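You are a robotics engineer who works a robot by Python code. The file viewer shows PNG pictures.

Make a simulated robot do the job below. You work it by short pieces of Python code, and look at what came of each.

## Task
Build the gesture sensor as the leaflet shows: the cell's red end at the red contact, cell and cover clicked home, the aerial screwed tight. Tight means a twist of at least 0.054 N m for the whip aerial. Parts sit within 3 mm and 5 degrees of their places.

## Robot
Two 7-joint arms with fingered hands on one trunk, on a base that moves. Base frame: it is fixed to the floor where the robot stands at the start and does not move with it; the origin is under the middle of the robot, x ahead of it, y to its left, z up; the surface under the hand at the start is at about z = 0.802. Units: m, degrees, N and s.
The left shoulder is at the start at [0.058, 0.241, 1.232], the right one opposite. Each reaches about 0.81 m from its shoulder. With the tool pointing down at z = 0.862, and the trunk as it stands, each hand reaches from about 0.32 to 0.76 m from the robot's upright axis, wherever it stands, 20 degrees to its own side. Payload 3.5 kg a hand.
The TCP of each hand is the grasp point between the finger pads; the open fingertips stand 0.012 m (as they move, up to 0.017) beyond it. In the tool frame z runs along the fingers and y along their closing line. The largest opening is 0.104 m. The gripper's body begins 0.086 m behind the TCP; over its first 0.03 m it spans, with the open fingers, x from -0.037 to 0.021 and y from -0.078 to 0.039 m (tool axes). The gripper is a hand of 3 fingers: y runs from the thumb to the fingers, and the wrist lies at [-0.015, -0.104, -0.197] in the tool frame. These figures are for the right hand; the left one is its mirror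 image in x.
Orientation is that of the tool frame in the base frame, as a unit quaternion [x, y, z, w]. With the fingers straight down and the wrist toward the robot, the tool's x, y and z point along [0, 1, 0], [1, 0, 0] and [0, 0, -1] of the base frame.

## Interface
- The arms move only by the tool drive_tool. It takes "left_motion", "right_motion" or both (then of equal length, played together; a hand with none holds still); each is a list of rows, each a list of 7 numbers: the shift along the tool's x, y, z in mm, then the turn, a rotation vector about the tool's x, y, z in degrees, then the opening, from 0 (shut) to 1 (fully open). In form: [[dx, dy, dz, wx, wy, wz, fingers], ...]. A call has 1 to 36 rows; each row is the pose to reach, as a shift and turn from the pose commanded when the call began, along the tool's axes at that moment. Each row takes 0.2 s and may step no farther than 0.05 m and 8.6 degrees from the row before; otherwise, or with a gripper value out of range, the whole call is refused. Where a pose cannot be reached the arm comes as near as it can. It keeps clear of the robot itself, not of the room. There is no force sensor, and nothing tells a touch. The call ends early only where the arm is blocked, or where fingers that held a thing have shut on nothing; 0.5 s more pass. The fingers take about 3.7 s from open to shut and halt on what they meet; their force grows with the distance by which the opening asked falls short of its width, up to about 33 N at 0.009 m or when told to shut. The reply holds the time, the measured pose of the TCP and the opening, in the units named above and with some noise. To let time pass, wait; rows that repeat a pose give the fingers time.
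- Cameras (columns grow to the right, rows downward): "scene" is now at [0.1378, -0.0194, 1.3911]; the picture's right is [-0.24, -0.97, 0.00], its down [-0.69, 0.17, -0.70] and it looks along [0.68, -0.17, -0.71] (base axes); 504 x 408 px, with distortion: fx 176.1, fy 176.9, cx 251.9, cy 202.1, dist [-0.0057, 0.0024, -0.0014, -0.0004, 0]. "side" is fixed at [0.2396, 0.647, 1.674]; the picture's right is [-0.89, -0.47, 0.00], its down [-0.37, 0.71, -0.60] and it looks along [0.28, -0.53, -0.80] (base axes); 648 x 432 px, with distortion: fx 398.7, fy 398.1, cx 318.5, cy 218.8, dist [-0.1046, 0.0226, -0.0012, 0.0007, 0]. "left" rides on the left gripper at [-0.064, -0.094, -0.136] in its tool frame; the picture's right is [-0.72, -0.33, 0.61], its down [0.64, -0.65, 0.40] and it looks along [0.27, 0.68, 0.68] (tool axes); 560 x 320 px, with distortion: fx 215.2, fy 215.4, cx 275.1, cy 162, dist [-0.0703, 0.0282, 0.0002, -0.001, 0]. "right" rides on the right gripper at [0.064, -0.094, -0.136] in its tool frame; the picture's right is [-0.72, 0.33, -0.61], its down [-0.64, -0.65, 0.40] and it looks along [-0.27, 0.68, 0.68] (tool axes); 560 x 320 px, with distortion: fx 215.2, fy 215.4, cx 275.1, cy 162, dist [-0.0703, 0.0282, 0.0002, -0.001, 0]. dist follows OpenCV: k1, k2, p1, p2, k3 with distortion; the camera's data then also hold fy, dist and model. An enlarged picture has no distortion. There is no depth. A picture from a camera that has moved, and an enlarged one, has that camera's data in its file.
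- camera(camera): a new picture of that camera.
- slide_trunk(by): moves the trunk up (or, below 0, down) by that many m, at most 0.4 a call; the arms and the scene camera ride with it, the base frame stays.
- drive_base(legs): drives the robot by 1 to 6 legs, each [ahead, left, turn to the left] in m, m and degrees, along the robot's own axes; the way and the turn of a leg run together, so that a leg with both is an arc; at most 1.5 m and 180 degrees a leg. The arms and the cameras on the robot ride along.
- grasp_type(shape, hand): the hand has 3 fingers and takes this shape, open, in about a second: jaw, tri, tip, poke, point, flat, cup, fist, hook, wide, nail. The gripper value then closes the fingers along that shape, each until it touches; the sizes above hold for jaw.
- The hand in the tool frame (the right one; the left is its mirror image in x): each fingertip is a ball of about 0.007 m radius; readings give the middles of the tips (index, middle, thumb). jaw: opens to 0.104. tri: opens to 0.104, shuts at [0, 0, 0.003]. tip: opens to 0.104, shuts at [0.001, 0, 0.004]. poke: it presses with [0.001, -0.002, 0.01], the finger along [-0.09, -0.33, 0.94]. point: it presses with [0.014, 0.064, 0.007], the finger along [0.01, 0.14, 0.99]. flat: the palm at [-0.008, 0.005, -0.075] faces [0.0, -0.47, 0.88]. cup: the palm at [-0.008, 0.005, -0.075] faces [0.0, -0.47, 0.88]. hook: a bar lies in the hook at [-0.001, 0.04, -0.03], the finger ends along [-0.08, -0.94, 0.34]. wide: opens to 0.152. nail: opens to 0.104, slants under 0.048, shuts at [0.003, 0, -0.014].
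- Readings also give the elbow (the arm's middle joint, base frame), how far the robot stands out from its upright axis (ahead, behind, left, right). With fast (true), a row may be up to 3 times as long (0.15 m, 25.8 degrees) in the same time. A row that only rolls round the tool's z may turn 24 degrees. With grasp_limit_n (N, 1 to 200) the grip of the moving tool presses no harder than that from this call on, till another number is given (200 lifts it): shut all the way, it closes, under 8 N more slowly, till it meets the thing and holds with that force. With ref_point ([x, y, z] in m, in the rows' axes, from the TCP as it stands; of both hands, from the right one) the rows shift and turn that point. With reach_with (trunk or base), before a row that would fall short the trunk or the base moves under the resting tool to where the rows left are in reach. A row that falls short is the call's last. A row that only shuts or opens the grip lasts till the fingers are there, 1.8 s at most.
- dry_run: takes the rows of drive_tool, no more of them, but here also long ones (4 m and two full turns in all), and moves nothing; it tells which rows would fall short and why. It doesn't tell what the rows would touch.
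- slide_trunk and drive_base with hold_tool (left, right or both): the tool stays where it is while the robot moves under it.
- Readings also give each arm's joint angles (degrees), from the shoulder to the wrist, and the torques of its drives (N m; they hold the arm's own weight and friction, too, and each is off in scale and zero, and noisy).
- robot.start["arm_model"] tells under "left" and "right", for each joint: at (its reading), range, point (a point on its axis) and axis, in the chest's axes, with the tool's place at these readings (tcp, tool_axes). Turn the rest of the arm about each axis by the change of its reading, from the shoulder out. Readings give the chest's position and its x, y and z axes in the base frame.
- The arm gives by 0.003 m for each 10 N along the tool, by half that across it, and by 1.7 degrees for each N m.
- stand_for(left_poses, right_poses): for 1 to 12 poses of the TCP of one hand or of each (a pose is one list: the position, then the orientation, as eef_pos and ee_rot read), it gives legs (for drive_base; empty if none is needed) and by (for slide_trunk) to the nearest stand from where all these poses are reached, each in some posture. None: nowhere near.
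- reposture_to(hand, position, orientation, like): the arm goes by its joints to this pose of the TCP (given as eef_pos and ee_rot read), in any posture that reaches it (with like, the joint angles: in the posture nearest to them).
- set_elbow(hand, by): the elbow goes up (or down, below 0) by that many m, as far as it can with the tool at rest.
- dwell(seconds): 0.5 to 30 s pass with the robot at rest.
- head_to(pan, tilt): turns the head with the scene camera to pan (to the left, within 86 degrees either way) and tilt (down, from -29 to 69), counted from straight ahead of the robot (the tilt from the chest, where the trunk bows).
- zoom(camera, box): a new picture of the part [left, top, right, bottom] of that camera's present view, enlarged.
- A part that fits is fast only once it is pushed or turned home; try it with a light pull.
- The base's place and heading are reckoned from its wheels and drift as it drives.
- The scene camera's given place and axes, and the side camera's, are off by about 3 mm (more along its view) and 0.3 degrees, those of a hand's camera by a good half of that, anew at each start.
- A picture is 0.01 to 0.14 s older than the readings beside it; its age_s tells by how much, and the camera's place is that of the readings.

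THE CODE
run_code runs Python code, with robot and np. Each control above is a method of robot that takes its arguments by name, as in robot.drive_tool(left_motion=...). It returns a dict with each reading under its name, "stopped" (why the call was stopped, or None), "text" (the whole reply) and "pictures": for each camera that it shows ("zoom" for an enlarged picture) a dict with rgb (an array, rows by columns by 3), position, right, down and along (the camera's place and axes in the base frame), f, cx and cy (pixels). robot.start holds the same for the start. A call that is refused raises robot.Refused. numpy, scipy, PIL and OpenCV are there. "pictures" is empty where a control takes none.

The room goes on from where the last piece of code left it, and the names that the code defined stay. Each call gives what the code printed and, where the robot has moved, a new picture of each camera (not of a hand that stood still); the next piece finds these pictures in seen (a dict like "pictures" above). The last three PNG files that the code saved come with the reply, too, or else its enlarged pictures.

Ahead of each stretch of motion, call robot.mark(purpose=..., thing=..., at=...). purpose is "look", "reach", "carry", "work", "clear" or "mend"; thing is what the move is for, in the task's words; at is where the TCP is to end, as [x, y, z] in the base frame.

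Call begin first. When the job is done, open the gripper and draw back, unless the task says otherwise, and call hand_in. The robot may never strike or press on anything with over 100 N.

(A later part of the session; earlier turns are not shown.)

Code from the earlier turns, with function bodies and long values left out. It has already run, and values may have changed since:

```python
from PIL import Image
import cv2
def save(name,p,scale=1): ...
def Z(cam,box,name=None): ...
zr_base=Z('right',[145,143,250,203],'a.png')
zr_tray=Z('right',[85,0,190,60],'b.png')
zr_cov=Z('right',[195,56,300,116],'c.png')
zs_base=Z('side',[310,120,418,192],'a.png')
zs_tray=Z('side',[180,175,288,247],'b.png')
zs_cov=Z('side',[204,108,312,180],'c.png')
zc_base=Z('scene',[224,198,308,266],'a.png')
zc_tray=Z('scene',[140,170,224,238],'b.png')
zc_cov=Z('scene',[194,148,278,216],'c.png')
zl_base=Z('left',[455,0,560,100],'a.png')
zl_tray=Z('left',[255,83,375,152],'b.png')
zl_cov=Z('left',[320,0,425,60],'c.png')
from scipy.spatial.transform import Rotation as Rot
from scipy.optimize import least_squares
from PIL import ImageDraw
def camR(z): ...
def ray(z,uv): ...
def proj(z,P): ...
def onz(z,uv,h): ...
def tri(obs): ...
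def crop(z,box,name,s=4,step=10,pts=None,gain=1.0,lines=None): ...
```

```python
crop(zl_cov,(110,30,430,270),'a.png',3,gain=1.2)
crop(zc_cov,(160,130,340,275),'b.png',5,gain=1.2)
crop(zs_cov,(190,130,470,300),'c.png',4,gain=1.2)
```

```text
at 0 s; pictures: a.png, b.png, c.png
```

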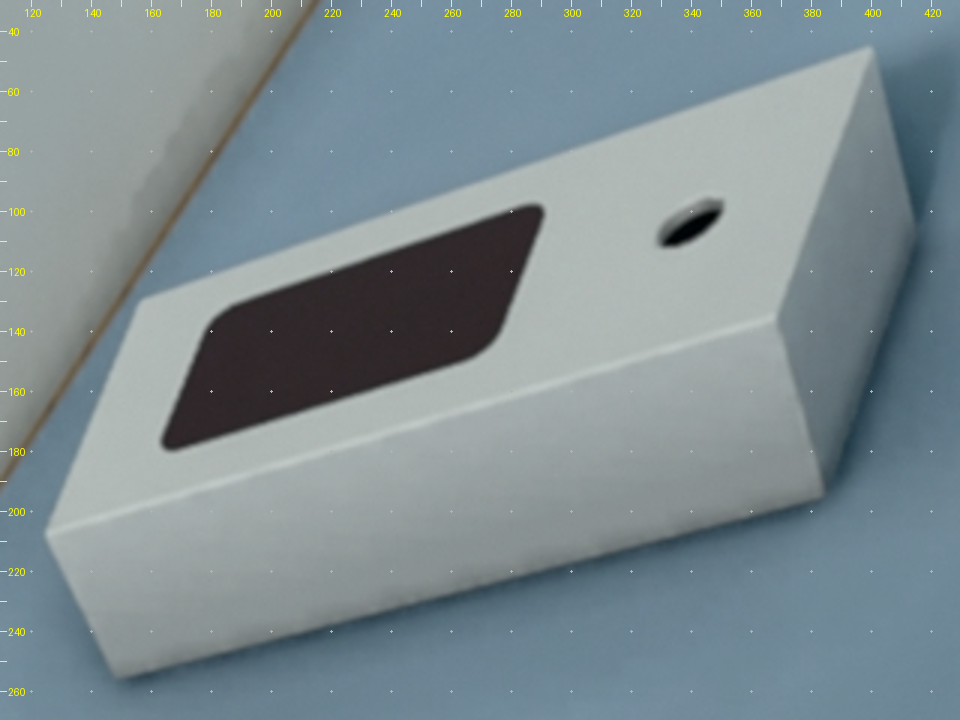

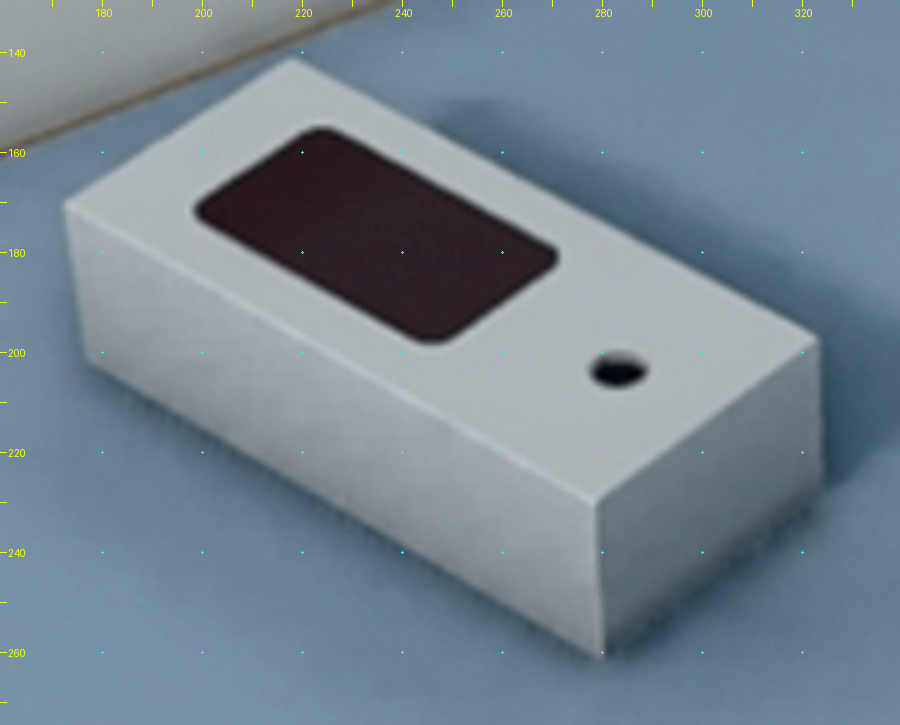

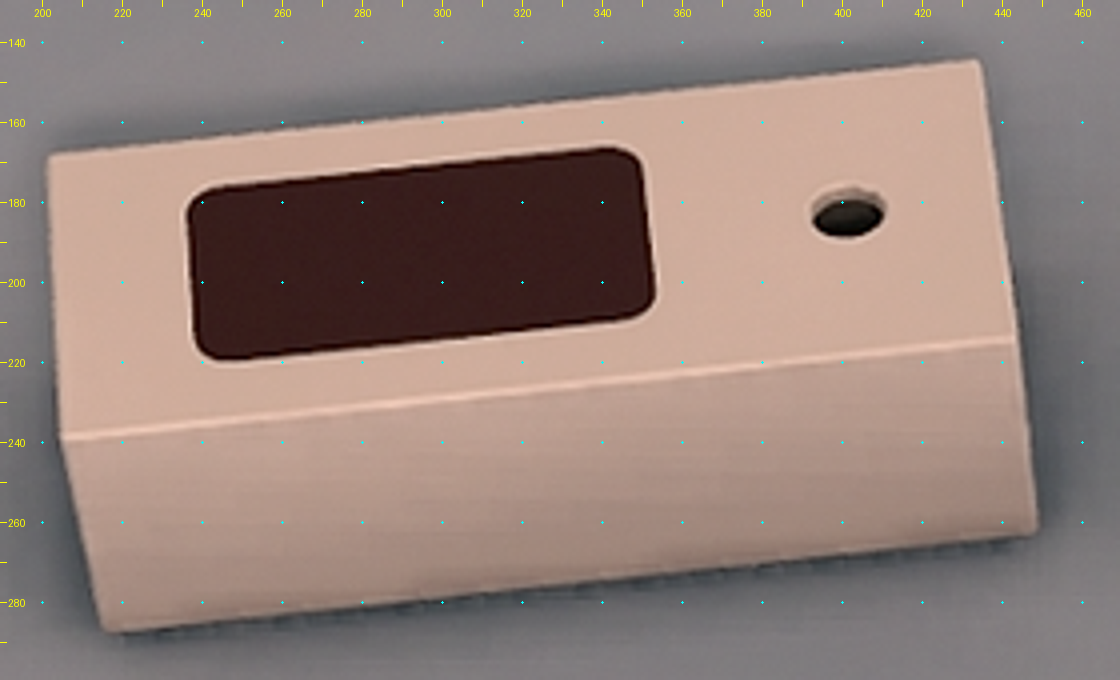

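```python
OBS=[]  # (cam, z, name, uv)
def add(cam,z,l,t,s,d):
    for k,(X,Y) in d.items(): OBS.append((cam,z,k,np.array([X/s+l-0.5,Y/s+t-0.5])))
add('right',zr_base,90,30,3,dict(pFL=(363,109),pNL=(274,351),pFR=(911,327),pNR=(854,558),stud=(1064,430),plus=(708,451),fFL=(207,61),fNL=(43,457),fNR=(1019,770),rNL=(102,419),rNR=(1019,729),rFR=(1095,411),rFL=(240,80),tipFL=(378,89),tipNL=(291,331),tipFR=(929,309),tipNR=(872,541)))
add('scene',zc_base,130,100,5,dict(pFL=(213,410),pNL=(365,595),pFR=(660,170),pNR=(817,342),stud=(847,108),plus=(632,399),fFL=(66,512),fNL=(305,819),fNR=(1066,373),rNL=(314,762),rNR=(1033,343),rFR=(808,103),rFL=(103,490),tipFL=(213,384),tipNL=(367,568),tipFR=(664,143),tipNR=(822,315)))
add('left',zl_base,320,0,4,dict(pFL=(265,780),pNL=(687,791),pFR=(617,279),plus=(700,519),fFL=(50,1001),fNL=(704,1050),fFR=(614,194),rFL=(109,952),rNL=(686,989),rFR=(650,178),tipFL=(274,743),tipNL=(706,749),tipFR=(631,235)))
add('side',zs_base,180,130,4,dict(pFR=(334,305),pNR=(603,332),stud=(491,115),plus=(440,520),fFR=(260,228),fNR=(690,267),rFR=(288,220),rNR=(665,254),tipFR=(339,270),tipNR=(609,297),tipFL=(292,680)))
add('side',zs_tray,160,40,3,dict(bFR=(280,346),bNR=(553,371),bNL=(387,910),bFL=(98,882),hFR=(267,476),hNR=(481,496),hNL=(362,872),hFL=(139,850),hB=(400,407),tFR=(291,268),tNR=(960,328),tNL=(770,1050),tFL=(47,980),lR=(307,628),lL=(287,691),atip=(712,55)))
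add('right',zr_tray,40,0,2.5,dict(bNL=(298,46),bFR=(997,334),hNL=(349,55),hNR=(789,337),hFR=(852,254),tNL=(39,201),tNR=(934,725),tFR=(1112,437),lL=(561,80),lR=(633,128),atip=(970,180)))
add('left',zl_tray,120,10,3.5,dict(bFR=(417,288),bNR=(595,331),bNL=(243,860),bFL=(84,783),hFR=(349,415),hNR=(485,458),hNL=(241,821),hFL=(118,765),hB=(469,358),tFR=(496,202),tNR=(985,314),tFL=(58,855),tNL=(483,1070),lR=(278,577),lL=(237,638),atip=(526,53)))
add('scene',zc_tray,125,115,4.5,dict(bFL=(103,368),bFR=(696,132),bNR=(788,272),bNL=(176,526),hFL=(144,371),hFR=(562,203),hNR=(628,317),hNL=(202,491),hB=(686,222),tFL=(41,413),tFR=(826,101),tNR=(1064,459),lL=(311,333),lR=(384,304),atip=(760,50)))
add('right',zr_cov,180,30,4,dict(cFL=(213,47),cFR=(540,202),cNR=(648,858),cNL=(303,732),cH=(462,681),dFL=(96,217),dNL=(174,884),dNR=(518,998)))
add('left',zl_cov,110,30,3,dict(cFL=(45,534),cFR=(140,300),cNR=(873,46),cNL=(776,318),cH=(690,223),dFL=(116,679),dNL=(824,496),dNR=(917,230)))
add('scene',zc_cov,160,130,5,dict(cFL=(65,205),cFR=(292,57),cNR=(819,340),cNL=(596,501),cH=(619,369),dFL=(86,358),dNL=(601,658),dNR=(823,490)))
add('side',zs_cov,190,130,4,dict(cFL=(62,438),cFR=(48,156),cNR=(980,59),cNL=(1016,340),cH=(849,212),dFL=(104,632),dNL=(1038,532)))
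CAMS=['scene','side','left','right']
CORR={c:np.zeros(6) for c in CAMS}
def fix(z,cam,c=None):
    c=CORR[cam] if c is None else c
    R=camR(z); z2=dict(z); z2['position']=np.array(z['position'])+R@c[:3]
    R2=R@Rot.from_rotvec(c[3:]).as_matrix(); z2['right'],z2['down'],z2['along']=R2.T
    return z2
def BA(OBS,verbose=True):
    names=sorted({o[2] for o in OBS if sum(p[2]==o[2] for p in OBS)>1})
    O=[o for o in OBS if o[2] in names]
    P0=np.array([tri([(o[1],o[3]) for o in O if o[2]==n])[0] for n in names])
    zs={}
    for o in O: zs.setdefault(id(o[1]),[o[0],o[1],[],[]]); zs[id(o[1])][2].append(names.index(o[2])); zs[id(o[1])][3].append(o[3])
    def f(x):
        C=x[:24].reshape(4,6);P=x[24:].reshape(-1,3);r=[]
        for cam,z,idx,uv in zs.values():
            r.append((proj(fix(z,cam,C[CAMS.index(cam)]),P[idx])-np.array(uv)).ravel()/0.6)
        for i,c in enumerate(CAMS):
            k=1 if i<2 else 0.55
            r.append(C[i]/(k*np.array([.002,.002,.004,.0035,.0035,.0035])))
        return np.concatenate(r)
    s=least_squares(f,np.r_[np.zeros(24),P0.ravel()],x_scale=0.001,loss='soft_l1')
    C=s.x[:24].reshape(4,6)
    if verbose: print('rms',np.sqrt(np.mean(s.fun[:-24]**2))*0.6); print(C[:,:3]*1000,np.degrees(C[:,3:]))
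    return {c:C[i] for i,c in enumerate(CAMS)},dict(zip(names,s.x[24:].reshape(-1,3)))
CORR,PT=BA(OBS)
for n,p in PT.items(): print(n,p,tri([(fix(o[1],o[0]),o[3]) for o in OBS if o[2]==n])[1])
```

```text
rms 0.27271024989160486
[[ 0.5487  3.5395 -2.4542]
 [ 0.2628 -0.4639  2.9   ]
 [-1.0868  0.06   -0.0664]
 [ 0.2399  0.0852  2.0314]] [[-0.1257 -0.3103 -0.1437]
 [-0.0315  0.1638  0.1087]
 [ 0.0283 -0.0276 -0.0503]
 [-0.0654  0.0175  0.0015]]
atip [0.7335 0.1112 0.8945] [0.1 0.3 0.4 0.7]
bFL [0.7713 0.2381 0.8172] [0.3 0.3 0.1]
bFR [0.8081 0.1414 0.8175] [0.3 0.1 0.2 0.2]
bNL [0.7302 0.2225 0.8174] [0.2 0.1 0.2 0. ]
bNR [0.7674 0.1255 0.8176] [0.1 0.1 0.1]
cFL [ 0.8782 -0.0431  0.8369] [0.1 0.1 0.3 0.1]
cFR [ 0.9112 -0.0876  0.8367] [0.2 0.1 0.1 0.2]
cH [ 0.8108 -0.1266  0.8373] [0.1 0.1 0.1 0. ]
cNL [ 0.7792 -0.1164  0.8366] [0.1 0.1 0.3 0.2]
cNR [ 0.8112 -0.1605  0.8372] [0.2 0.1 0.4 0.2]
dFL [ 0.8782 -0.0431  0.8025] [0.4 0.1 0.4 0.1]
dNL [ 0.7787 -0.116   0.8031] [0.2 0.1 0.3 0.1]
dNR [ 0.8116 -0.1608  0.8035] [0.1 0.2 0.2]
fFL [ 0.5308 -0.0972  0.8133] [0.2 0.4 0.3]
fFR [ 0.5729 -0.2135  0.8141] [0.2 0.2]
fNL [ 0.4777 -0.116   0.8136] [0.3 0.2 0.3]
fNR [ 0.5202 -0.2321  0.8145] [0.4 0.3 0.1]
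hB [0.7842 0.1428 0.8177] [0.  0.1 0.1]
hFL [0.7688 0.2311 0.8177] [0.2 0.1 0.2]
hFR [0.7943 0.1638 0.8179] [0.  0.1 0.2 0.1]
hNL [0.7369 0.219  0.818 ] [0.  0.  0.2 0.1]
hNR [0.7626 0.1517 0.8178] [0.1 0.1 0.  0.2]
lL [0.7619 0.2008 0.8261] [0.1 0.1 0.1 0.1]
lR [0.7662 0.1896 0.8261] [0.1 0.1 0.2 0.1]
pFL [ 0.5259 -0.1158  0.8352] [0.1 0.2 0.2]
pFR [ 0.5503 -0.1834  0.8352] [0.1 0.  0.1 0.1]
pNL [ 0.494  -0.1274  0.835 ] [0.1 0.2 0.1]
pNR [ 0.5184 -0.195   0.8351] [0.1 0.1 0. ]
plus [ 0.5298 -0.1746  0.8145] [0.  0.3 0.1 0.2]
rFL [ 0.5287 -0.102   0.8185] [0.3 0.3 0.1]
rFR [ 0.569  -0.2122  0.8186] [0.6 0.4 0.1 0.6]
rNL [ 0.4826 -0.1182  0.8192] [0.2 0.3 0.1]
rNR [ 0.5224 -0.228   0.8192] [0.2 0.1 0.1]
stud [ 0.5396 -0.2042  0.8549] [0.3 0.1 0.2]
tFL [0.7733 0.2514 0.8074] [0.3 0.3 0.1]
tFR [0.8227 0.1214 0.8076] [0.3 0.1 0.2 0.2]
tNL [0.6708 0.2123 0.8076] [0.1 0.2 0.2]
tNR [0.7203 0.0826 0.8082] [0.3 0.2 0.3 0.3]
tipFL [ 0.5257 -0.1158  0.8412] [0.2 0.2 0.1 0. ]
tipFR [ 0.55   -0.1832  0.8415] [0.2 0.2 0.  0.2]
tipNL [ 0.4938 -0.1275  0.8414] [0.  0.1 0.1]
tipNR [ 0.518  -0.1947  0.8415] [0.2 0.2 0.1]
at 0 s; pictures: none, as the robot has not moved
```

```python
zs_leaf=Z('side',[250,180,490,432],'a.png')
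zc_leaf=Z('scene',[100,150,350,380],'b.png')
z=Z('side',[380,40,488,112],'c.png')
```

```text
at 0 s; pictures: a.png, b.png, c.png
```

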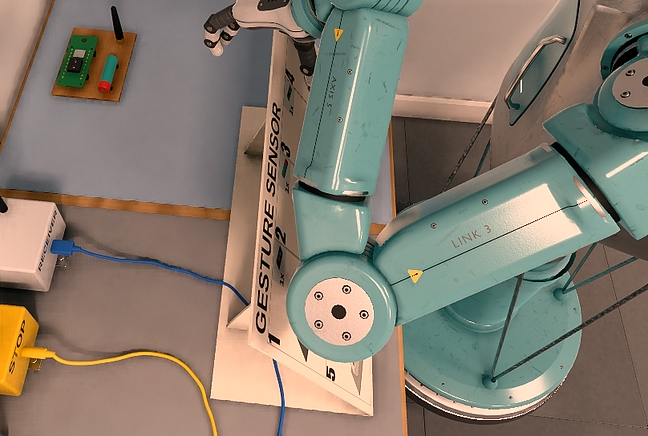

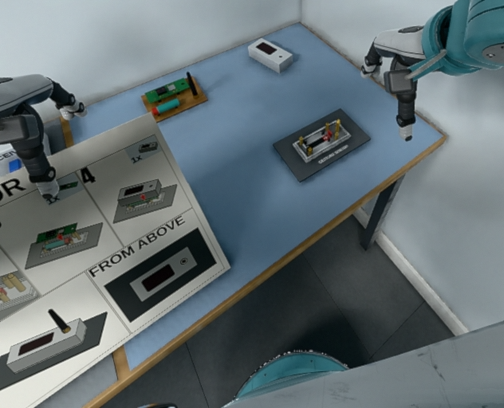

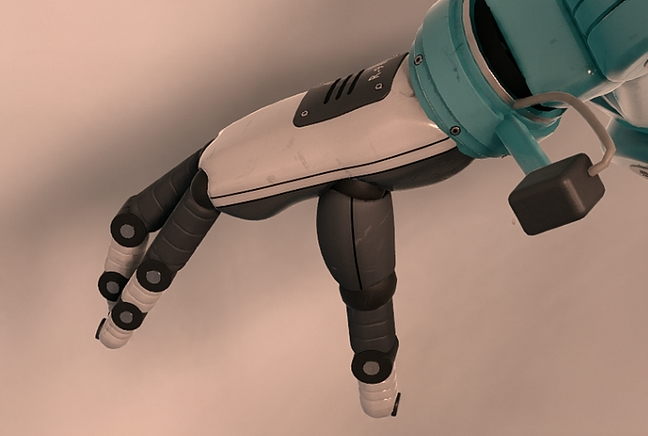

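```python
z=Z('scene',[270,160,354,236],'a.png')
z=Z('right',[250,120,355,180],'b.png')
z=Z('right',[195,240,300,300],'c.png')
```

```text
at 0 s; pictures: a.png, b.png, c.png
```

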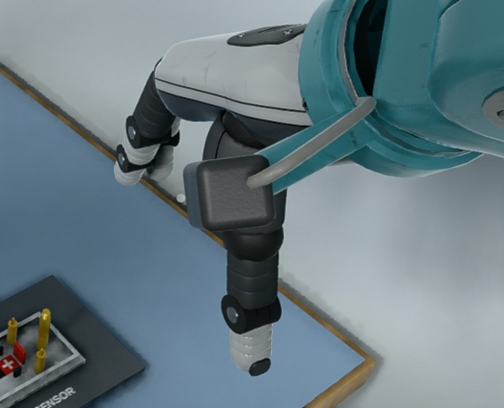

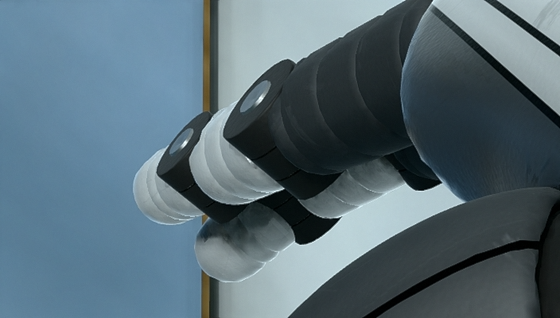

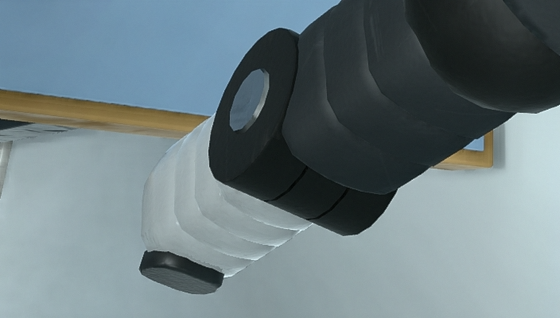

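```python
C_=lambda z:fix(z,'scene'); S_=lambda z:fix(z,'side'); L_=lambda z:fix(z,'left'); R_=lambda z:fix(z,'right')
print('table front', onz(C_(zc_leaf),(446,136),0.802),onz(C_(zc_leaf),(100,402),0.802),'back',onz(C_(zc_leaf),(301,22),0.802),onz(C_(zc_leaf),(90,103),0.802))
print('leaf top right',tri([(C_(zc_tray),(169,259)),(L_(zl_tray),(487,64))]))
print('leaf bottom right',onz(C_(zc_leaf),(231,267),0.805))
print('leaf foot',onz(S_(zs_leaf),(242,106),0.805),onz(S_(zs_leaf),(211,399),0.805),onz(S_(zs_leaf),(373,415),0.805))
ztop=tri([(C_(zc_tray),(169,259)),(L_(zl_tray),(487,64))])[0][2]
print('leaf top left',onz(S_(zs_leaf),(248,344),ztop))
print('wall foot',onz(C_(zc_leaf),(378,245),0),onz(C_(zc_leaf),(455,333),0),'leg',onz(C_(zc_leaf),(365,250),0))
print('robot base front',onz(C_(zc_leaf),(295,350),0.1),onz(C_(zc_leaf),(295,350),0.2))
print('mat',tri([(C_(zc_base),(306,80)),(S_(zs_base),(198,142.3)),(R_(zr_base),(529,145))]),tri([(C_(zc_base),(414,181)),(S_(zs_base),(406.8,161))]))
for uv in [(77,201),(168,329)]: print(onz(C_(zc_base),uv,0.81))
# cell overlay
def circ(c,ax,r,n=40):
    ax=np.array(ax,float);ax/=np.linalg.norm(ax);a=np.cross(ax,[0.3,0.1,1]);a/=np.linalg.norm(a);b=np.cross(ax,a)
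    t=np.linspace(0,2*np.pi,n+1); return np.array(c)+r*(np.outer(np.cos(t),a)+np.outer(np.sin(t),b))
print('cell + face',tri([(S_(zs_tray),(602/3+159.5,942/3+39.5)),(L_(zl_tray),(372/3.5+119.5,935/3.5+9.5)),(C_(zc_tray),(222/4.5+124.5,658/4.5+114.5))]))
def cellmask(z):
    a=z['rgb'].astype(float);r,g,b=a[...,0],a[...,1],a[...,2]
    hsv=cv2.cvtColor(z['rgb'].astype(np.uint8),cv2.COLOR_RGB2HSV).astype(float)
    H,S,V=hsv[...,0]*2,hsv[...,1]/255,hsv[...,2]
    return H,S,V
for z,uv in [(zs_tray,(380,290)),(zs_tray,(365,335)),(zs_tray,(240,320)),(zs_tray,(440,220)),(zr_tray,(210,100)),(zr_tray,(125,55)),(zr_tray,(190,15)),(zr_tray,(300,200)),(zl_tray,(265,220)),(zl_tray,(230,265)),(zl_tray,(170,230)),(zc_tray,(225,238)),(zc_tray,(170,210))]:
    print([round(x[uv[1],uv[0]],2) for x in cellmask(z)])
```

```text
table front [ 0.476  -0.4501  0.802 ] [0.1931 0.2424 0.802 ] back [ 1.0173 -0.2367  0.802 ] [0.7837 0.3766 0.802 ]
leaf top right (array([0.4558, 0.1145, 1.0655]), array([0.3, 0.3]))
leaf bottom right [0.3156 0.0576 0.805 ]
leaf foot [0.4933 0.13   0.805 ] [0.3353 0.5197 0.805 ] [0.1578 0.4464 0.805 ]
leaf top left [0.299  0.5042 1.0655]
wall foot [ 0.5048 -0.4464  0.    ] [ 0.1659 -0.5919  0.    ] leg [ 0.4992 -0.3858  0.    ]
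robot base front [ 0.245  -0.0288  0.1   ] [ 0.2363 -0.0281  0.2   ]
mat (array([ 0.6109, -0.2376,  0.8088]), array([0.4, 0.2, 0.3])) (array([ 0.5083, -0.2803,  0.8054]), array([0.6, 0.6]))
[ 0.5436 -0.0551  0.81  ]
[ 0.4391 -0.092   0.81  ]
cell + face (array([0.6984, 0.2126, 0.8173]), array([0. , 0.2, 0.2]))
[np.float64(166.0), np.float64(0.73), np.float64(120.0)]
[np.float64(4.0), np.float64(0.92), np.float64(194.0)]
[np.float64(138.0), np.float64(0.78), np.float64(85.0)]
[np.float64(26.0), np.float64(0.81), np.float64(128.0)]
[np.float64(178.0), np.float64(0.79), np.float64(130.0)]
[np.float64(4.0), np.float64(0.79), np.float64(148.0)]
[np.float64(148.0), np.float64(0.79), np.float64(96.0)]
[np.float64(38.0), np.float64(0.64), np.float64(99.0)]
[np.float64(176.0), np.float64(0.84), np.float64(117.0)]
[np.float64(4.0), np.float64(0.87), np.float64(154.0)]
[np.float64(146.0), np.float64(0.84), np.float64(88.0)]
[np.float64(178.0), np.float64(0.82), np.float64(124.0)]
[np.float64(148.0), np.float64(0.84), np.float64(89.0)]
at 0 s; pictures: none, as the robot has not moved
```

```python
zs_body=Z('side',[380,100,648,432],'a.png')
zc_body=Z('scene',[110,310,310,408],'b.png')
zs_body2=Z('side',[440,160,560,300],'c.png')
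```

```text
at 0 s; pictures: a.png, b.png, c.png
```

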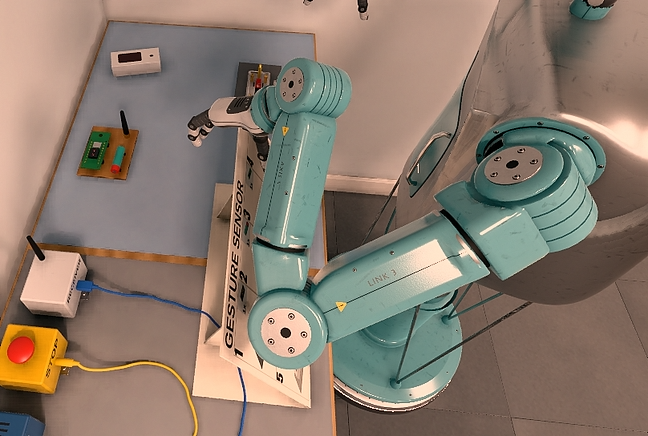

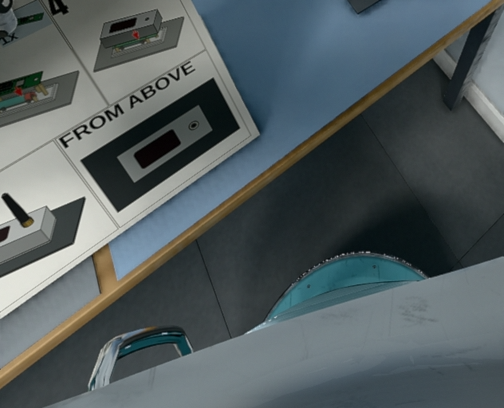

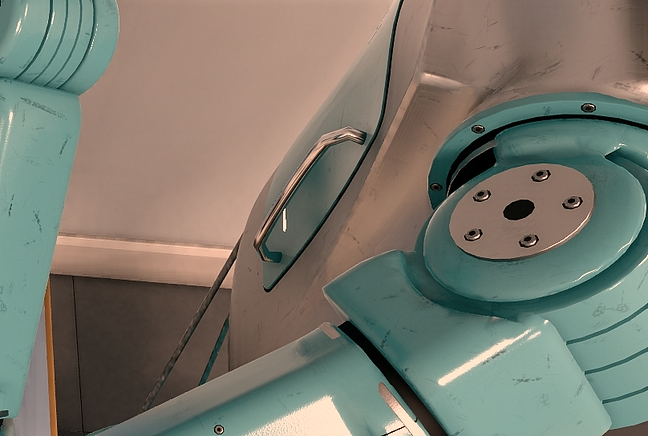

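```python
def ony(z,uv,y):
    o,d=ray(z,uv); return o+d*(y-o[1])/d[1]
for uv in [(390,5),(330,90),(275,170),(245,230),(232,290),(229,360),(150,405)]:
    print(uv,ony(S_(zs_body2),uv,0.0),ony(S_(zs_body2),uv,0.08))
print('handle',tri([(S_(zs_body2),(325,142)),(C_(zc_body),(95,385))]),tri([(S_(zs_body2),(257,245)),(C_(zc_body),(178,332))]),tri([(S_(zs_body2),(325,142)),(C_(zc_body),(110,345))]))
# base frame of sensor
def fitframe(P):
    c=np.mean([P['pFL'],P['pFR'],P['pNL'],P['pNR']],0)
    u=(P['pFR']+P['pNR']-P['pFL']-P['pNL'])+(P['fFR']+P['fNR']-P['fFL']-P['fNL'])*1.5;u[2]=0;u/=np.linalg.norm(u)
    v=np.cross([0,0,1],u); return c,np.array([u,v,[0,0,1]]).T
cB,RB=fitframe(PT); cB0=cB.copy(); cB0[2]=0
loc=lambda p:(np.array(p)-cB0)@RB*1000
print('yaw',np.degrees(np.arctan2(RB[1,0],RB[0,0])))
for n in PT:
    if n[0] in 'pfrs' or n.startswith('tip'): print(n,loc(PT[n]).round(1))
U=lambda l,t,s,X,Y:(X/s+l-0.5,Y/s+t-0.5)
rr=lambda X,Y:(R_(zr_base),U(90,30,3,X,Y)); cc=lambda X,Y:(C_(zc_base),U(130,100,5,X,Y)); ll=lambda X,Y:(L_(zl_base),U(320,0,4,X,Y)); ss=lambda X,Y:(S_(zs_base),U(180,130,4,X,Y))
for n,o in dict(redtop=[rr(822,445),cc(703,303),ll(795,349),ss(461,382)],greytop=[rr(282,243),cc(274,541),ll(450,840)],clipFR=[rr(748,352),cc(585,303),ll(588,477),ss(364,465)],clipNR=[rr(707,504),cc(686,420),ll(871,460),ss(540,481)],clipFL=[rr(383,211),cc(289,461),ll(356,800)]).items():
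    p,e=tri(o);print(n,loc(p).round(1),e)
for X,Y in [(667,394),(770,429),(748,520),(642,484),(297,255)]:
    z,uv=rr(X,Y);print('strip',loc(onz(z,uv,0.8145)).round(1))
```

```text
(390, 5) [0.1433 0.     1.1547] [0.1554 0.08   1.2189]
(330, 90) [0.1491 0.     1.0731] [0.1604 0.08   1.1474]
(275, 170) [0.1546 0.     0.982 ] [0.1652 0.08   1.0676]
(245, 230) [0.1522 0.     0.9066] [0.1631 0.08   1.0015]
(232, 290) [0.1378 0.     0.8287] [0.1505 0.08   0.9333]
(229, 360) [0.11  0.    0.732] [0.1261 0.08   0.8486]
(150, 405) [0.1488 0.     0.6074] [0.1602 0.08   0.7394]
handle (array([0.1449, 0.0907, 1.1162]), array([4.7, 4.7])) (array([0.1537, 0.0906, 1.004 ]), array([0.6, 0.6])) (array([0.1502, 0.088 , 1.1142]), array([1., 1.]))
yaw -70.03184173663576
fFL [-51.7  28.  813.3]
fFR [ 71.9  27.9 814.1]
fNL [-52.2 -28.4 813.6]
fNR [ 71.5 -28.1 814.5]
pFL [-35.9  17.  835.2]
pFR [ 36.   16.9 835.2]
pNL [-35.9 -16.9 835. ]
pNR [ 35.9 -17.  835.1]
plus [ 20.6   0.6 814.5]
rFL [-48.   24.4 818.5]
rFR [ 69.4  24.6 818.6]
rNL [-48.5 -24.5 819.2]
rNR [ 68.3 -24.5 819.2]
stud [ 51.8  -0.3 854.9]
tipFL [-36.   16.9 841.2]
tipFR [ 35.7  16.7 841.5]
tipNL [-35.9 -17.1 841.4]
tipNR [ 35.5 -17.3 841.5]
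redtop [ 30.6  -0.3 828.9] [0.2 0.1 0.1 0.4]
greytop [-38.3  -0.4 829.1] [0.1 0.1 0. ]
clipFR [ 19.6  11.  823.6] [0.2 0.5 0.9 0.3]
clipNR [ 19.7 -11.2 823.7] [0.1 0.1 0.2 0.2]
clipFL [-28.1  11.3 823.9] [0.  0.7 0.7]
strip [ 13.5   6.3 814.5]
strip [ 27.7   6.7 814.5]
strip [ 28.   -6.7 814.5]
strip [ 13.7  -7.  814.5]
strip [-34.3   6.5 814.5]
at 0 s; pictures: none, as the robot has not moved
```

```python
from scipy.spatial import ConvexHull
from scipy.ndimage import map_coordinates, label, binary_fill_holes, gaussian_filter
def cell_pts(c,yaw,pitch=0,L=0.065,r=0.009,n=48):
    ax=np.array([np.cos(yaw)*np.cos(pitch),np.sin(yaw)*np.cos(pitch),np.sin(pitch)])
    return np.vstack([circ(c+ax*L/2,ax,r,n),circ(c-ax*L/2,ax,r,n)])
def hull_dist(P2,Q):
    h=ConvexHull(P2); return (Q@h.equations[:,:2].T+h.equations[:,2]).max(1)
def hull_line(P2):
    h=ConvexHull(P2); return P2[np.r_[h.vertices,h.vertices[0]]]
def edge_pts(z,poly,w=4,ds=3,thr=4):
    a=gaussian_filter(z['rgb'].astype(float),(0.7,0.7,0)); out=[]
    seg=np.diff(poly,axis=0);ln=np.linalg.norm(seg,axis=1);cum=np.r_[0,np.cumsum(ln)]
    t=np.arange(-w,w+.01,0.25)
    for s in np.arange(0,cum[-1],ds):
        i=min(np.searchsorted(cum,s,side='right')-1,len(ln)-1)
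        if ln[i]<1e-9: continue
        d=seg[i]/ln[i];p=poly[i]+d*(s-cum[i]);n=np.array([d[1],-d[0]])
        q=p+np.outer(t,n)
        if q.min()<1 or q[:,0].max()>a.shape[1]-2 or q[:,1].max()>a.shape[0]-2: continue
        v=np.stack([map_coordinates(a[...,k],[q[:,1],q[:,0]],order=1) for k in range(3)],1)
        g=np.linalg.norm(gaussian_filter(v,(2,0),order=(1,0),mode='nearest'),axis=1)*4
        j=np.argmax(g)
        if g[j]>thr and 1<j<len(t)-2: out.append(q[j])
    return np.array(out).reshape(-1,2)
views=[S_(zs_tray),R_(zr_tray),L_(zl_tray),C_(zc_tray)]
ya=np.radians(111);x=np.r_[np.array([0.6984,0.2126,0.8173])-0.0325*np.array([np.cos(ya),np.sin(ya),0]),ya,0.065,0.009]
for w in (5,3,2):
    E=[edge_pts(z,hull_line(proj(z,cell_pts(x[:3],x[3],0,x[4],x[5]))),w) for z in views]
    s=least_squares(lambda x:np.concatenate([hull_dist(proj(z,cell_pts(x[:3],x[3],0,x[4],x[5])),e) for z,e in zip(views,E)]),x,loss='cauchy',f_scale=0.5,x_scale=[.001]*3+[.02,.001,.001]);x=s.x
    print(x,np.degrees(x[3]),np.median(abs(s.fun)))
cell0=x.copy()
crop(views[1],(80,10,320,190),'a.png',3,lines=[hull_line(proj(views[1],cell_pts(x[:3],x[3],0,x[4],x[5])))])
# tray details in board frame
cP=np.mean([PT[k] for k in ('hFL','hFR','hNL','hNR')],0);u=PT['bFR']+PT['bNR']-PT['bFL']-PT['bNL'];u[2]=0;u/=np.linalg.norm(u);RP=np.array([u,np.cross([0,0,1],u),[0,0,1]]).T
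locP=lambda p:(np.array(p)-[cP[0],cP[1],0])@RP*1000
print('board yaw',np.degrees(np.arctan2(u[1],u[0])))
for n in PT:
    if n[0] in 'bhla' or (n[0]=='t' and n[1]!='i'): print(n,locP(PT[n]).round(1))
print('cell',locP(x[:3]))
for X,Y in [(420,177),(469,206),(711,360),(757,385),(205,228),(243,249),(500,402),(538,424)]:
    print('foot',locP(onz(R_(zr_tray),U(40,0,2.5,X,Y),0.808)).round(1))
for X,Y in [(254,594),(381,602),(347,724),(215,715)]:
    print('block',locP(onz(S_(zs_tray),U(160,40,3,X,Y),0.8258)).round(1))
print('rail top',locP(tri([(R_(zr_tray),U(40,0,2.5,424,138)),(S_(zs_tray),U(160,40,3,437,799))])[0]))
```

```text
[0.7096 0.1822 0.8177 1.9379 0.0632 0.0091] 111.03334461042495 0.3025233657783133
[0.7097 0.1823 0.8175 1.9387 0.0632 0.0092] 111.0797265627959 0.27288281894118427
[0.7097 0.1823 0.8175 1.9388 0.0632 0.0092] 111.08416449449416 0.2681997526344162
board yaw -69.1082608254352
atip [ 63.5 -58.6 894.5]
bFL [-41.6  21.9 817.2]
bFR [ 61.9  21.8 817.5]
bNL [-41.7 -22.  817.4]
bNR [ 62.2 -21.9 817.6]
hB [ 52.    0.  817.7]
hFL [-35.9  17.1 817.7]
hFR [ 36.   16.9 817.9]
hNL [-36. -17. 818.]
hNR [ 36.  -17.  817.8]
lL [-10.1  -0.1 826.1]
lR [  1.9  -0.1 826.1]
tFL [-53.4  28.5 807.4]
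tFR [ 85.8  28.4 807.6]
tNL [-53.3 -81.2 807.6]
tNR [ 85.4 -81.2 808.2]
cell [-11.4174 -55.5085 817.482 ]
foot [-21.9 -22.6 808. ]
foot [-14.3 -22.2 808. ]
foot [ 26.2 -22.8 808. ]
foot [ 33.9 -21.8 808. ]
foot [-36.8 -65.8 808. ]
foot [-31.5 -65.4 808. ]
foot [  7.  -65.2 808. ]
foot [ 12.9 -65.  808. ]
block [  7.4   9.7 825.8]
block [  8.2  -9.9 825.8]
block [-15.  -10.7 825.8]
block [-15.6   9.4 825.8]
rail top [-21.3019 -24.6382 817.3744]
at 0 s; pictures: a.png
```

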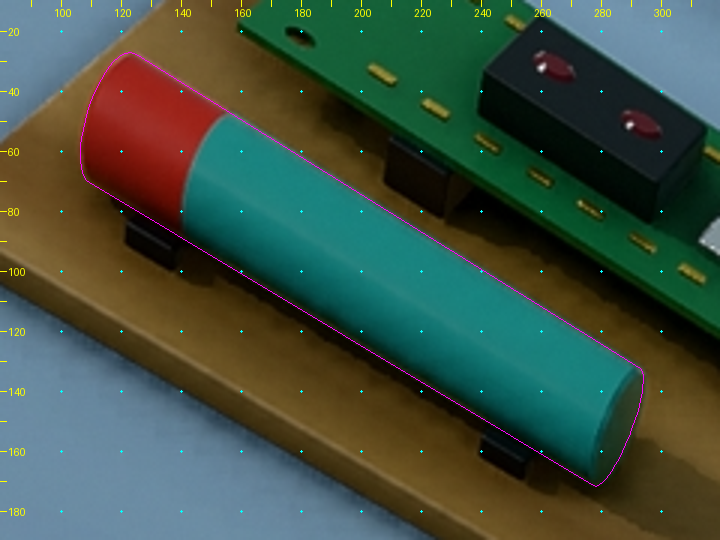

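```python
AM=robot.start['arm_model']
def rotv(a,t):
    K=np.array([[0,-a[2],a[1]],[a[2],0,-a[0]],[-a[1],a[0],0]]);return np.eye(3)+np.sin(t)*K+(1-np.cos(t))*K@K
AMN={h:dict(at=np.array(AM[h]['at']),pt=np.array(AM[h]['point']),ax=np.array([np.array(a)/np.linalg.norm(a) for a in AM[h]['axis']]),tcp=np.array(AM[h]['tcp']),R=np.array(AM[h]['tool_axes']).T,rng=np.array(AM[h]['range'])) for h in AM}
def FK(h,q):
    m=AMN[h];R=np.eye(3);t=np.zeros(3);pts=[];axs=[]
    for i in range(7):
        pts.append(R@m['pt'][i]+t);axs.append(R@m['ax'][i])
        Ri=rotv(m['ax'][i],np.radians(q[i]-m['at'][i]));t=t+R@(m['pt'][i]-Ri@m['pt'][i]);R=R@Ri
    return R@m['tcp']+t,R@m['R'],np.array(pts),np.array(axs)
def IK(h,p,R,q0,it=60,center=0.0):
    m=AMN[h];q=np.array(q0,float);lo,hi=m['rng'].T
    for k in range(it):
        pp,RR,pts,axs=FK(h,q)
        e=np.r_[p-pp,0.25*Rot.from_matrix(R@RR.T).as_rotvec()]
        if np.linalg.norm(e)<1e-4 and k>2: break
        J=np.vstack([np.cross(axs,pp-pts).T,0.25*axs.T]);free=np.ones(7,bool)
        for _ in range(3):
            Jf=J*free;dq=Jf.T@np.linalg.solve(Jf@Jf.T+1e-4*np.eye(6),e)
            bad=((q<=lo+1e-6)&(dq<0))|((q>=hi-1e-6)&(dq>0))
            if not bad.any(): break
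            free&=~bad
        dq=np.degrees(dq);dq*=min(1,15/max(1e-9,abs(dq).max()));q=np.clip(q+dq,lo,hi)
    return q,np.linalg.norm(e)
TA=np.radians(21.3);RT=rotv([0,0,1],TA)
def Rdown(yaw): # yaw of tool y in the base frame, degrees
    return rotv([0,0,1],np.radians(yaw))@np.array([[0,1,0],[1,0,0],[0,0,-1.]]).T
ch0=np.array(robot.start['chest position']);Rc0=np.array(robot.start['chest axes']).T
def chest(n,l,hd,dz=0):
    Rb=rotv([0,0,1],np.radians(hd));return RT@np.array([n,l,0])+Rb@(ch0-[0.0023,-0.0013,0])+[0,0,dz],Rb@Rc0
def sweep(ch,p,y0,h='right',step=10):
    c,Rc=ch;pc=Rc.T@(np.array(p)-c)
    q0,e=IK(h,pc,Rc.T@Rdown(y0),[60,30,-30,80,40,-60,50],100)
    if e>1e-3: return None,round(e,3)
    out=[]
    for sg in (-1,1):
        q=q0;y=y0
        while abs(y-y0)<300:
            q2,e=IK(h,pc,Rc.T@Rdown(y+sg*step),q)
            if e>1e-3:break
            q=q2;y+=sg*step
        out.append((y,q.round(0).tolist(),(RT.T@(c+Rc@FK(h,q)[2][3])).round(2).tolist()))
    return out
T=dict(base=[0.521,-0.152,0.827],cell=[0.7097,0.1823,0.821],board=[0.768,0.185,0.82],cover=[0.845,-0.102,0.828],aer=[0.5396,-0.2042,0.90])
for st in [(0.08,0,21.3,0),(0.08,0,21.3,-0.06),(0.08,0,35,0),(0.08,-0.05,35,0)]:
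    print(st)
    for k,p in T.items(): print('  ',k,sweep(chest(*st),p,-53.7 if k=='cover' else 20))
quat=lambda R:Rot.from_matrix(R).as_quat().tolist()
poses=[T['base']+quat(Rdown(20)),T['base']+quat(Rdown(200)),T['cell']+quat(Rdown(21)),T['board']+quat(Rdown(21)),T['cover']+quat(Rdown(-53.7))]
print(robot.stand_for(right_poses=poses)['text'])
print(robot.stand_for(right_poses=poses[:4])['text'])
for p in poses: print(robot.stand_for(right_poses=[p])['text'])
```

```text
(0.08, 0, 21.3, 0)
   base [(-110, [21.0, -20.0, 20.0, 102.0, -64.0, -115.0, 92.0], [0.23, -0.14, 0.96]), (270, [104.0, 33.0, -147.0, 110.0, 83.0, -75.0, -172.0], [0.4, -0.39, 1.25])]
   cell [(-10, [62.0, -7.0, -53.0, 34.0, 3.0, -68.0, 74.0], [0.39, -0.18, 1.08]), (70, [66.0, 3.0, -51.0, 26.0, 70.0, -48.0, -44.0], [0.41, -0.23, 1.1])]
   board (None, np.float64(0.013))
   cover (None, np.float64(0.027))
   aer [(-90, [69.0, 63.0, -85.0, 118.0, 62.0, -115.0, 167.0], [0.28, -0.5, 1.16]), (320, [-48.0, 145.0, 2.0, 136.0, -137.0, 61.0, -10.0], [0.35, -0.41, 1.36])]
(0.08, 0, 21.3, -0.06)
   base [(-80, [73.0, 55.0, -94.0, 121.0, 60.0, -114.0, 170.0], [0.32, -0.47, 1.09]), (320, [-58.0, 146.0, 18.0, 135.0, -131.0, 72.0, -9.0], [0.38, -0.4, 1.26])]
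   cell [(-30, [73.0, -15.0, -51.0, 20.0, 4.0, -79.0, 88.0], [0.41, -0.14, 1.08]), (80, [71.0, 7.0, -51.0, 32.0, 74.0, -59.0, -49.0], [0.42, -0.25, 1.06])]
   board [(10, [73.0, -5.0, -54.0, 24.0, 22.0, -54.0, 45.0], [0.42, -0.19, 1.07]), (40, [73.0, -0.0, -48.0, 23.0, 44.0, -46.0, -2.0], [0.42, -0.22, 1.07])]
   cover (None, np.float64(0.012))
   aer [(-90, [94.0, 65.0, -103.0, 123.0, 74.0, -115.0, 169.0], [0.29, -0.5, 1.16]), (320, [-32.0, 144.0, -1.0, 141.0, -128.0, 60.0, -21.0], [0.31, -0.42, 1.35])]
(0.08, 0, 35, 0)
   base [(-80, [22.0, 66.0, -52.0, 125.0, 43.0, -115.0, 167.0], [0.31, -0.46, 1.1]), (150, [-64.0, 147.0, -22.0, 99.0, -146.0, -49.0, 172.0], [0.47, -0.33, 1.29])]
   cell [(-50, [64.0, -3.0, -39.0, 25.0, -5.0, -89.0, 107.0], [0.44, -0.12, 1.09]), (100, [64.0, 23.0, -51.0, 33.0, 90.0, -63.0, -74.0], [0.46, -0.25, 1.09])]
   board [(-20, [63.0, 6.0, -45.0, 33.0, 3.0, -72.0, 81.0], [0.45, -0.17, 1.08]), (70, [64.0, 20.0, -44.0, 29.0, 74.0, -49.0, -47.0], [0.46, -0.24, 1.09])]
   cover [(-63.7, [63.0, 27.0, -31.0, 25.0, 4.0, -78.0, 93.0], [0.46, -0.28, 1.1]), (56.3, [63.0, 41.0, -29.0, 11.0, 86.0, -58.0, -74.0], [0.44, -0.35, 1.12])]
   aer [(0, [26.0, 113.0, -78.0, 143.0, 1.0, -51.0, 123.0], [0.23, -0.51, 1.32]), (320, [63.0, 98.0, -99.0, 144.0, -151.0, 89.0, -44.0], [0.25, -0.52, 1.24])]
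(0.08, -0.05, 35, 0)
   base [(-100, [10.0, -21.0, 23.0, 117.0, -63.0, -115.0, 88.0], [0.21, -0.16, 0.95]), (320, [47.0, 67.0, -90.0, 136.0, -156.0, 106.0, -29.0], [0.34, -0.51, 1.12])]
   cell [(-40, [69.0, -10.0, -42.0, 14.0, -3.0, -81.0, 103.0], [0.44, -0.14, 1.11]), (100, [66.0, 16.0, -52.0, 28.0, 88.0, -61.0, -72.0], [0.46, -0.26, 1.1])]
   board [(-10, [65.0, 2.0, -48.0, 29.0, 5.0, -66.0, 76.0], [0.45, -0.2, 1.09]), (70, [67.0, 13.0, -44.0, 23.0, 71.0, -47.0, -45.0], [0.46, -0.25, 1.1])]
   cover [(-63.7, [61.0, 24.0, -32.0, 31.0, 3.0, -85.0, 98.0], [0.45, -0.32, 1.09]), (66.3, [59.0, 41.0, -33.0, 24.0, 88.0, -60.0, -72.0], [0.43, -0.4, 1.11])]
   aer (None, np.float64(0.005))
legs: [[0.15, 0.0, 0.0], [0.0, 0.0, 60.0]]
by: 0.0
legs: [[0.075, 0.15, 0.0], [0.0, 0.0, 30.0]]
by: -0.1
legs: []
by: 0.0
legs: [[0.075, 0.075, 0.0]]
by: -0.1
legs: [[0.075, 0.15, 0.0], [0.0, 0.0, 15.0]]
by: -0.1
legs: [[0.15, 0.0, 0.0], [0.0, 0.0, 30.0]]
by: -0.1
legs: [[0.15, 0.0, 0.0], [0.0, 0.0, 30.0]]
by: -0.1
at 0 s; pictures: scene, side
```

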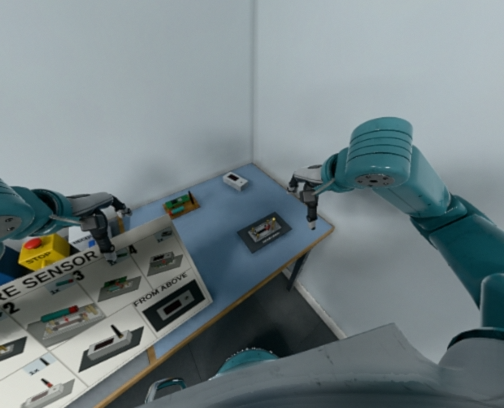

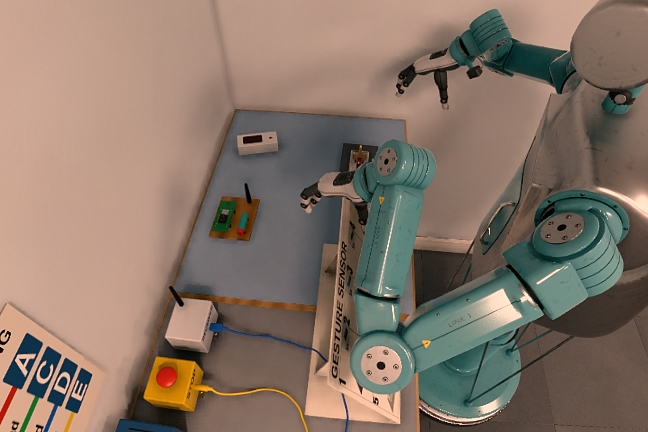

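```python
r=robot.dry_run(left_motion=[[0,0,-70,0,0,0,1]]);print(r['text']);print(r.keys())
r=robot.dry_run(left_motion=[[0,0,-70,0,0,0,1],[100,-50,-70,0,0,0,1]]);print(r['text'])
tb=lambda p:RT.T@np.array(p,float)
print('wall r',tb([0.5048,-0.4464,0]),tb([0.1659,-0.5919,0]),'table',tb([0.476,-0.4501,0]),tb([1.0173,-0.2367,0]),tb([0.1931,0.2424,0]),tb([0.7837,0.3766,0]))
print('leaf',tb([0.4558,0.1145,1.0655]),tb([0.299,0.5042,1.0655]),tb([0.3156,0.0576,0.805]),tb([0.4933,0.13,0.805]))
S=robot.start
for f in np.linspace(0,1,6):
    Rb=rotv([0,0,1],np.radians(36*f));o=RT@np.array([0.08,0,0])*f
    print(round(f,1),[tb(o+Rb@np.array(S[k])).round(3).tolist() for k in ('left_eef_pos','left_elbow','right_eef_pos','right_elbow')])
zz=Z('side',[210,30,290,130],'a.png');zz2=Z('scene',[215,90,295,175],'b.png')
```

```text
every row is in reach
left fingertips at the last pose, as now bent (base frame): [[0.479, 0.209, 1.133], [0.48, 0.226, 1.132], [0.362, 0.215, 1.134]]
dict_keys(['stopped', 'text', 'every row is in reach', 'left fingertips at the last pose, as now bent (base frame)', 'pictures'])
every row is in reach
left fingertips at the last pose, as now bent (base frame): [[0.429, 0.309, 1.133], [0.43, 0.326, 1.132], [0.312, 0.315, 1.134]]
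wall r [ 0.3082 -0.5993  0.    ] [-0.0604 -0.6117  0.    ] table [ 0.28   -0.5923  0.    ] [ 0.8618 -0.5901  0.    ] [0.268  0.1557 0.    ] [0.867  0.0662 0.    ]
leaf [ 0.4663 -0.0589  1.0655] [0.4617 0.3611 1.0655] [ 0.315 -0.061  0.805] [ 0.5068 -0.0581  0.805 ]
0.0 [[0.471, 0.046, 1.066], [0.381, 0.311, 1.082], [0.293, -0.333, 1.076], [0.07, -0.506, 1.112]]
0.2 [[0.478, 0.105, 1.066], [0.355, 0.356, 1.082], [0.348, -0.294, 1.076], [0.149, -0.493, 1.112]]
0.4 [[0.477, 0.162, 1.066], [0.324, 0.396, 1.082], [0.399, -0.25, 1.076], [0.225, -0.473, 1.112]]
0.6 [[0.469, 0.216, 1.066], [0.288, 0.429, 1.082], [0.443, -0.202, 1.076], [0.299, -0.445, 1.112]]
0.8 [[0.455, 0.267, 1.066], [0.248, 0.456, 1.082], [0.481, -0.151, 1.076], [0.369, -0.41, 1.112]]
1.0 [[0.434, 0.314, 1.066], [0.206, 0.476, 1.082], [0.513, -0.097, 1.076], [0.434, -0.368, 1.112]]
at 0 s; pictures: scene, side, a.png, b.png
```

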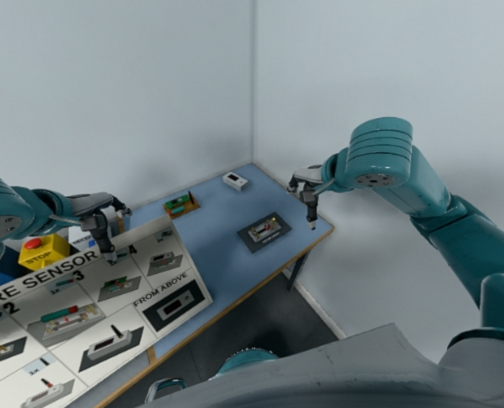

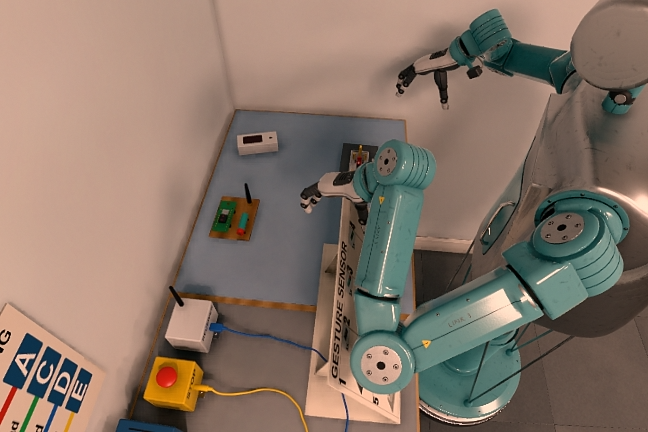

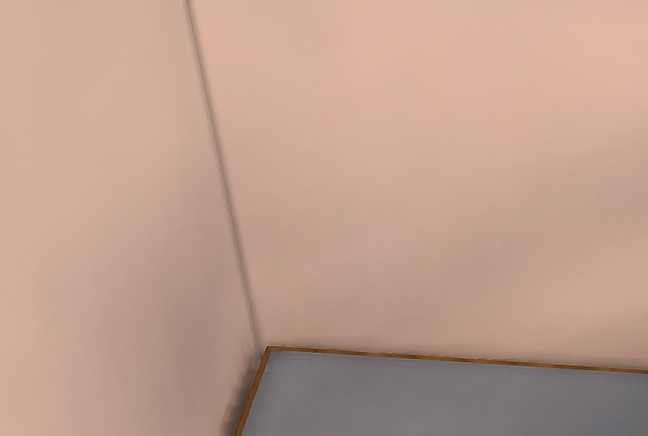

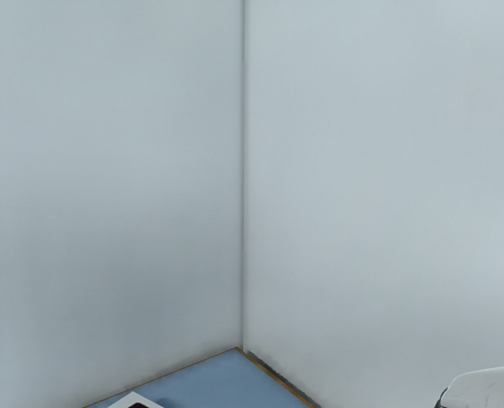

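```python
def show(r,h='right'):
    print('stopped',r['stopped'],'t',r.get('time_s'))
    for k in (h+'_eef_pos',h+'_ee_rot',h+'_width',h+'_fingertips',h+'_joint angles',h+'_joint torques','chest position','robot x, y, heading'):
        if k in r: print(' ',k,r[k])
    if h+'_elbow' in r: print('  elbow(table)',tb(r[h+'_elbow']).round(3))
robot.mark(purpose='clear',thing='leaflet',at=[0.4223,0.2142,1.136])
r=robot.drive_tool(left_motion=[[0,0,-z,0,0,0,1] for z in (12,35,58,70)]);show(r,'left');print(r['text'])
if r['stopped'] is None and r['left_eef_pos'][2]>1.125:
    robot.mark(purpose='reach',thing='cell',at=[0.515,0.092,1.076])
    r=robot.drive_base(legs=[[0.08,0,36]]);print(r['text'])
last=r
```

```text
stopped None t 1.4
  left_eef_pos [0.4204, 0.2151, 1.1361]
  left_ee_rot [0.707, 0.707, 0.0, 0.0]
  left_width 0.1037
  left_fingertips [[-0.0056, 0.0583, 0.0031], [0.0111, 0.0579, 0.0042], [0.0009, -0.0587, 0.0023]]
  left_joint angles [72.3, 46.6, -37.2, 134.6, 62.1, -115.1, 62.9]
  left_joint torques [10.33, 1.78, 4.54, -0.73, -0.35, 0.24, 0.06]
  chest position [0.0387, 0.0001, 1.2338]
  robot x, y, heading [0.0023, -0.0013, 0.0]
  elbow(table) [0.414 0.321 1.164]
time_s: 1.4
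left_eef_pos: [0.4204, 0.2151, 1.1361]
left_ee_rot: [0.707, 0.707, 0.0, 0.0]
left_width: 0.1037
left_shape: jaw
left_fingertips: [[-0.0056, 0.0583, 0.0031], [0.0111, 0.0579, 0.0042], [0.0009, -0.0587, 0.0023]]
left_joint angles: [72.3, 46.6, -37.2, 134.6, 62.1, -115.1, 62.9]
left_joint torques: [10.33, 1.78, 4.54, -0.73, -0.35, 0.24, 0.06]
left_elbow: [0.2688, 0.4496, 1.1637]
right_eef_pos: [0.3939, -0.204, 1.0756]
right_ee_rot: [0.707, 0.707, -0.002, -0.001]
right_width: 0.1038
right_shape: jaw
right_fingertips: [[0.005, 0.0587, 0.0034], [-0.0121, 0.0594, 0.0041], [0.0003, -0.059, 0.002]]
right_joint angles: [58.1, 45.9, -36.2, 143.8, 52.1, -115.2, 65.3]
right_joint torques: [10.71, 1.59, 3.75, 0.14, -0.28, 0.26, 0.06]
right_elbow: [0.2488, -0.4459, 1.112]
left joints allow a turn about the tool's z of: [230.0, -130.0]
trunk travel left (down, up): [-0.328, 0.426]
robot x, y, heading: [0.0023, -0.0013, 0.0]
stands out: [0.497, 0.24, 0.522, 0.519]
chest position: [0.0387, 0.0001, 1.2338]
chest axes: [[0.9944, 0.0, -0.106], [0.0, 1.0, 0.0], [0.106, 0.0, 0.9944]]
head pan, tilt: [-13.9, 45.4]
time_s: 3.5
left_eef_pos: [0.2951, 0.4426, 1.1351]
left_ee_rot: [0.459, 0.888, 0.0, -0.001]
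left_width: 0.1037
left_shape: jaw
left_fingertips: [[-0.0056, 0.0583, 0.0031], [0.0111, 0.0579, 0.0042], [0.0009, -0.0587, 0.0023]]
left_joint angles: [72.2, 46.6, -37.2, 134.6, 62.1, -115.1, 62.9]
left_joint torques: [10.28, 1.28, 3.98, -0.64, -0.47, 0.19, 0.13]
left_elbow: [0.0344, 0.5427, 1.1627]
right_eef_pos: [0.514, 0.0865, 1.0753]
right_ee_rot: [0.459, 0.889, 0.0, 0.0]
right_width: 0.1036
right_shape: jaw
right_fingertips: [[0.005, 0.0587, 0.0034], [-0.0121, 0.0594, 0.0041], [0.0003, -0.059, 0.002]]
right_joint angles: [58.2, 45.9, -36.2, 143.8, 52.1, -115.2, 65.3]
right_joint torques: [9.7, 2.5, 3.78, 0.23, -0.37, 0.4, 0.06]
right_elbow: [0.5351, -0.1968, 1.1133]
trunk travel left (down, up): [-0.328, 0.426]
robot x, y, heading: [0.0764, 0.0188, 35.1]
stands out: [0.497, 0.24, 0.522, 0.52]
chest position: [0.1074, 0.0467, 1.2336]
chest axes: [[0.8104, 0.5763, -0.1058], [-0.5796, 0.8149, 0.0001], [0.0863, 0.0612, 0.9944]]
head pan, tilt: [-13.9, 45.4]
at 4 s; pictures: scene, right, left, side
```

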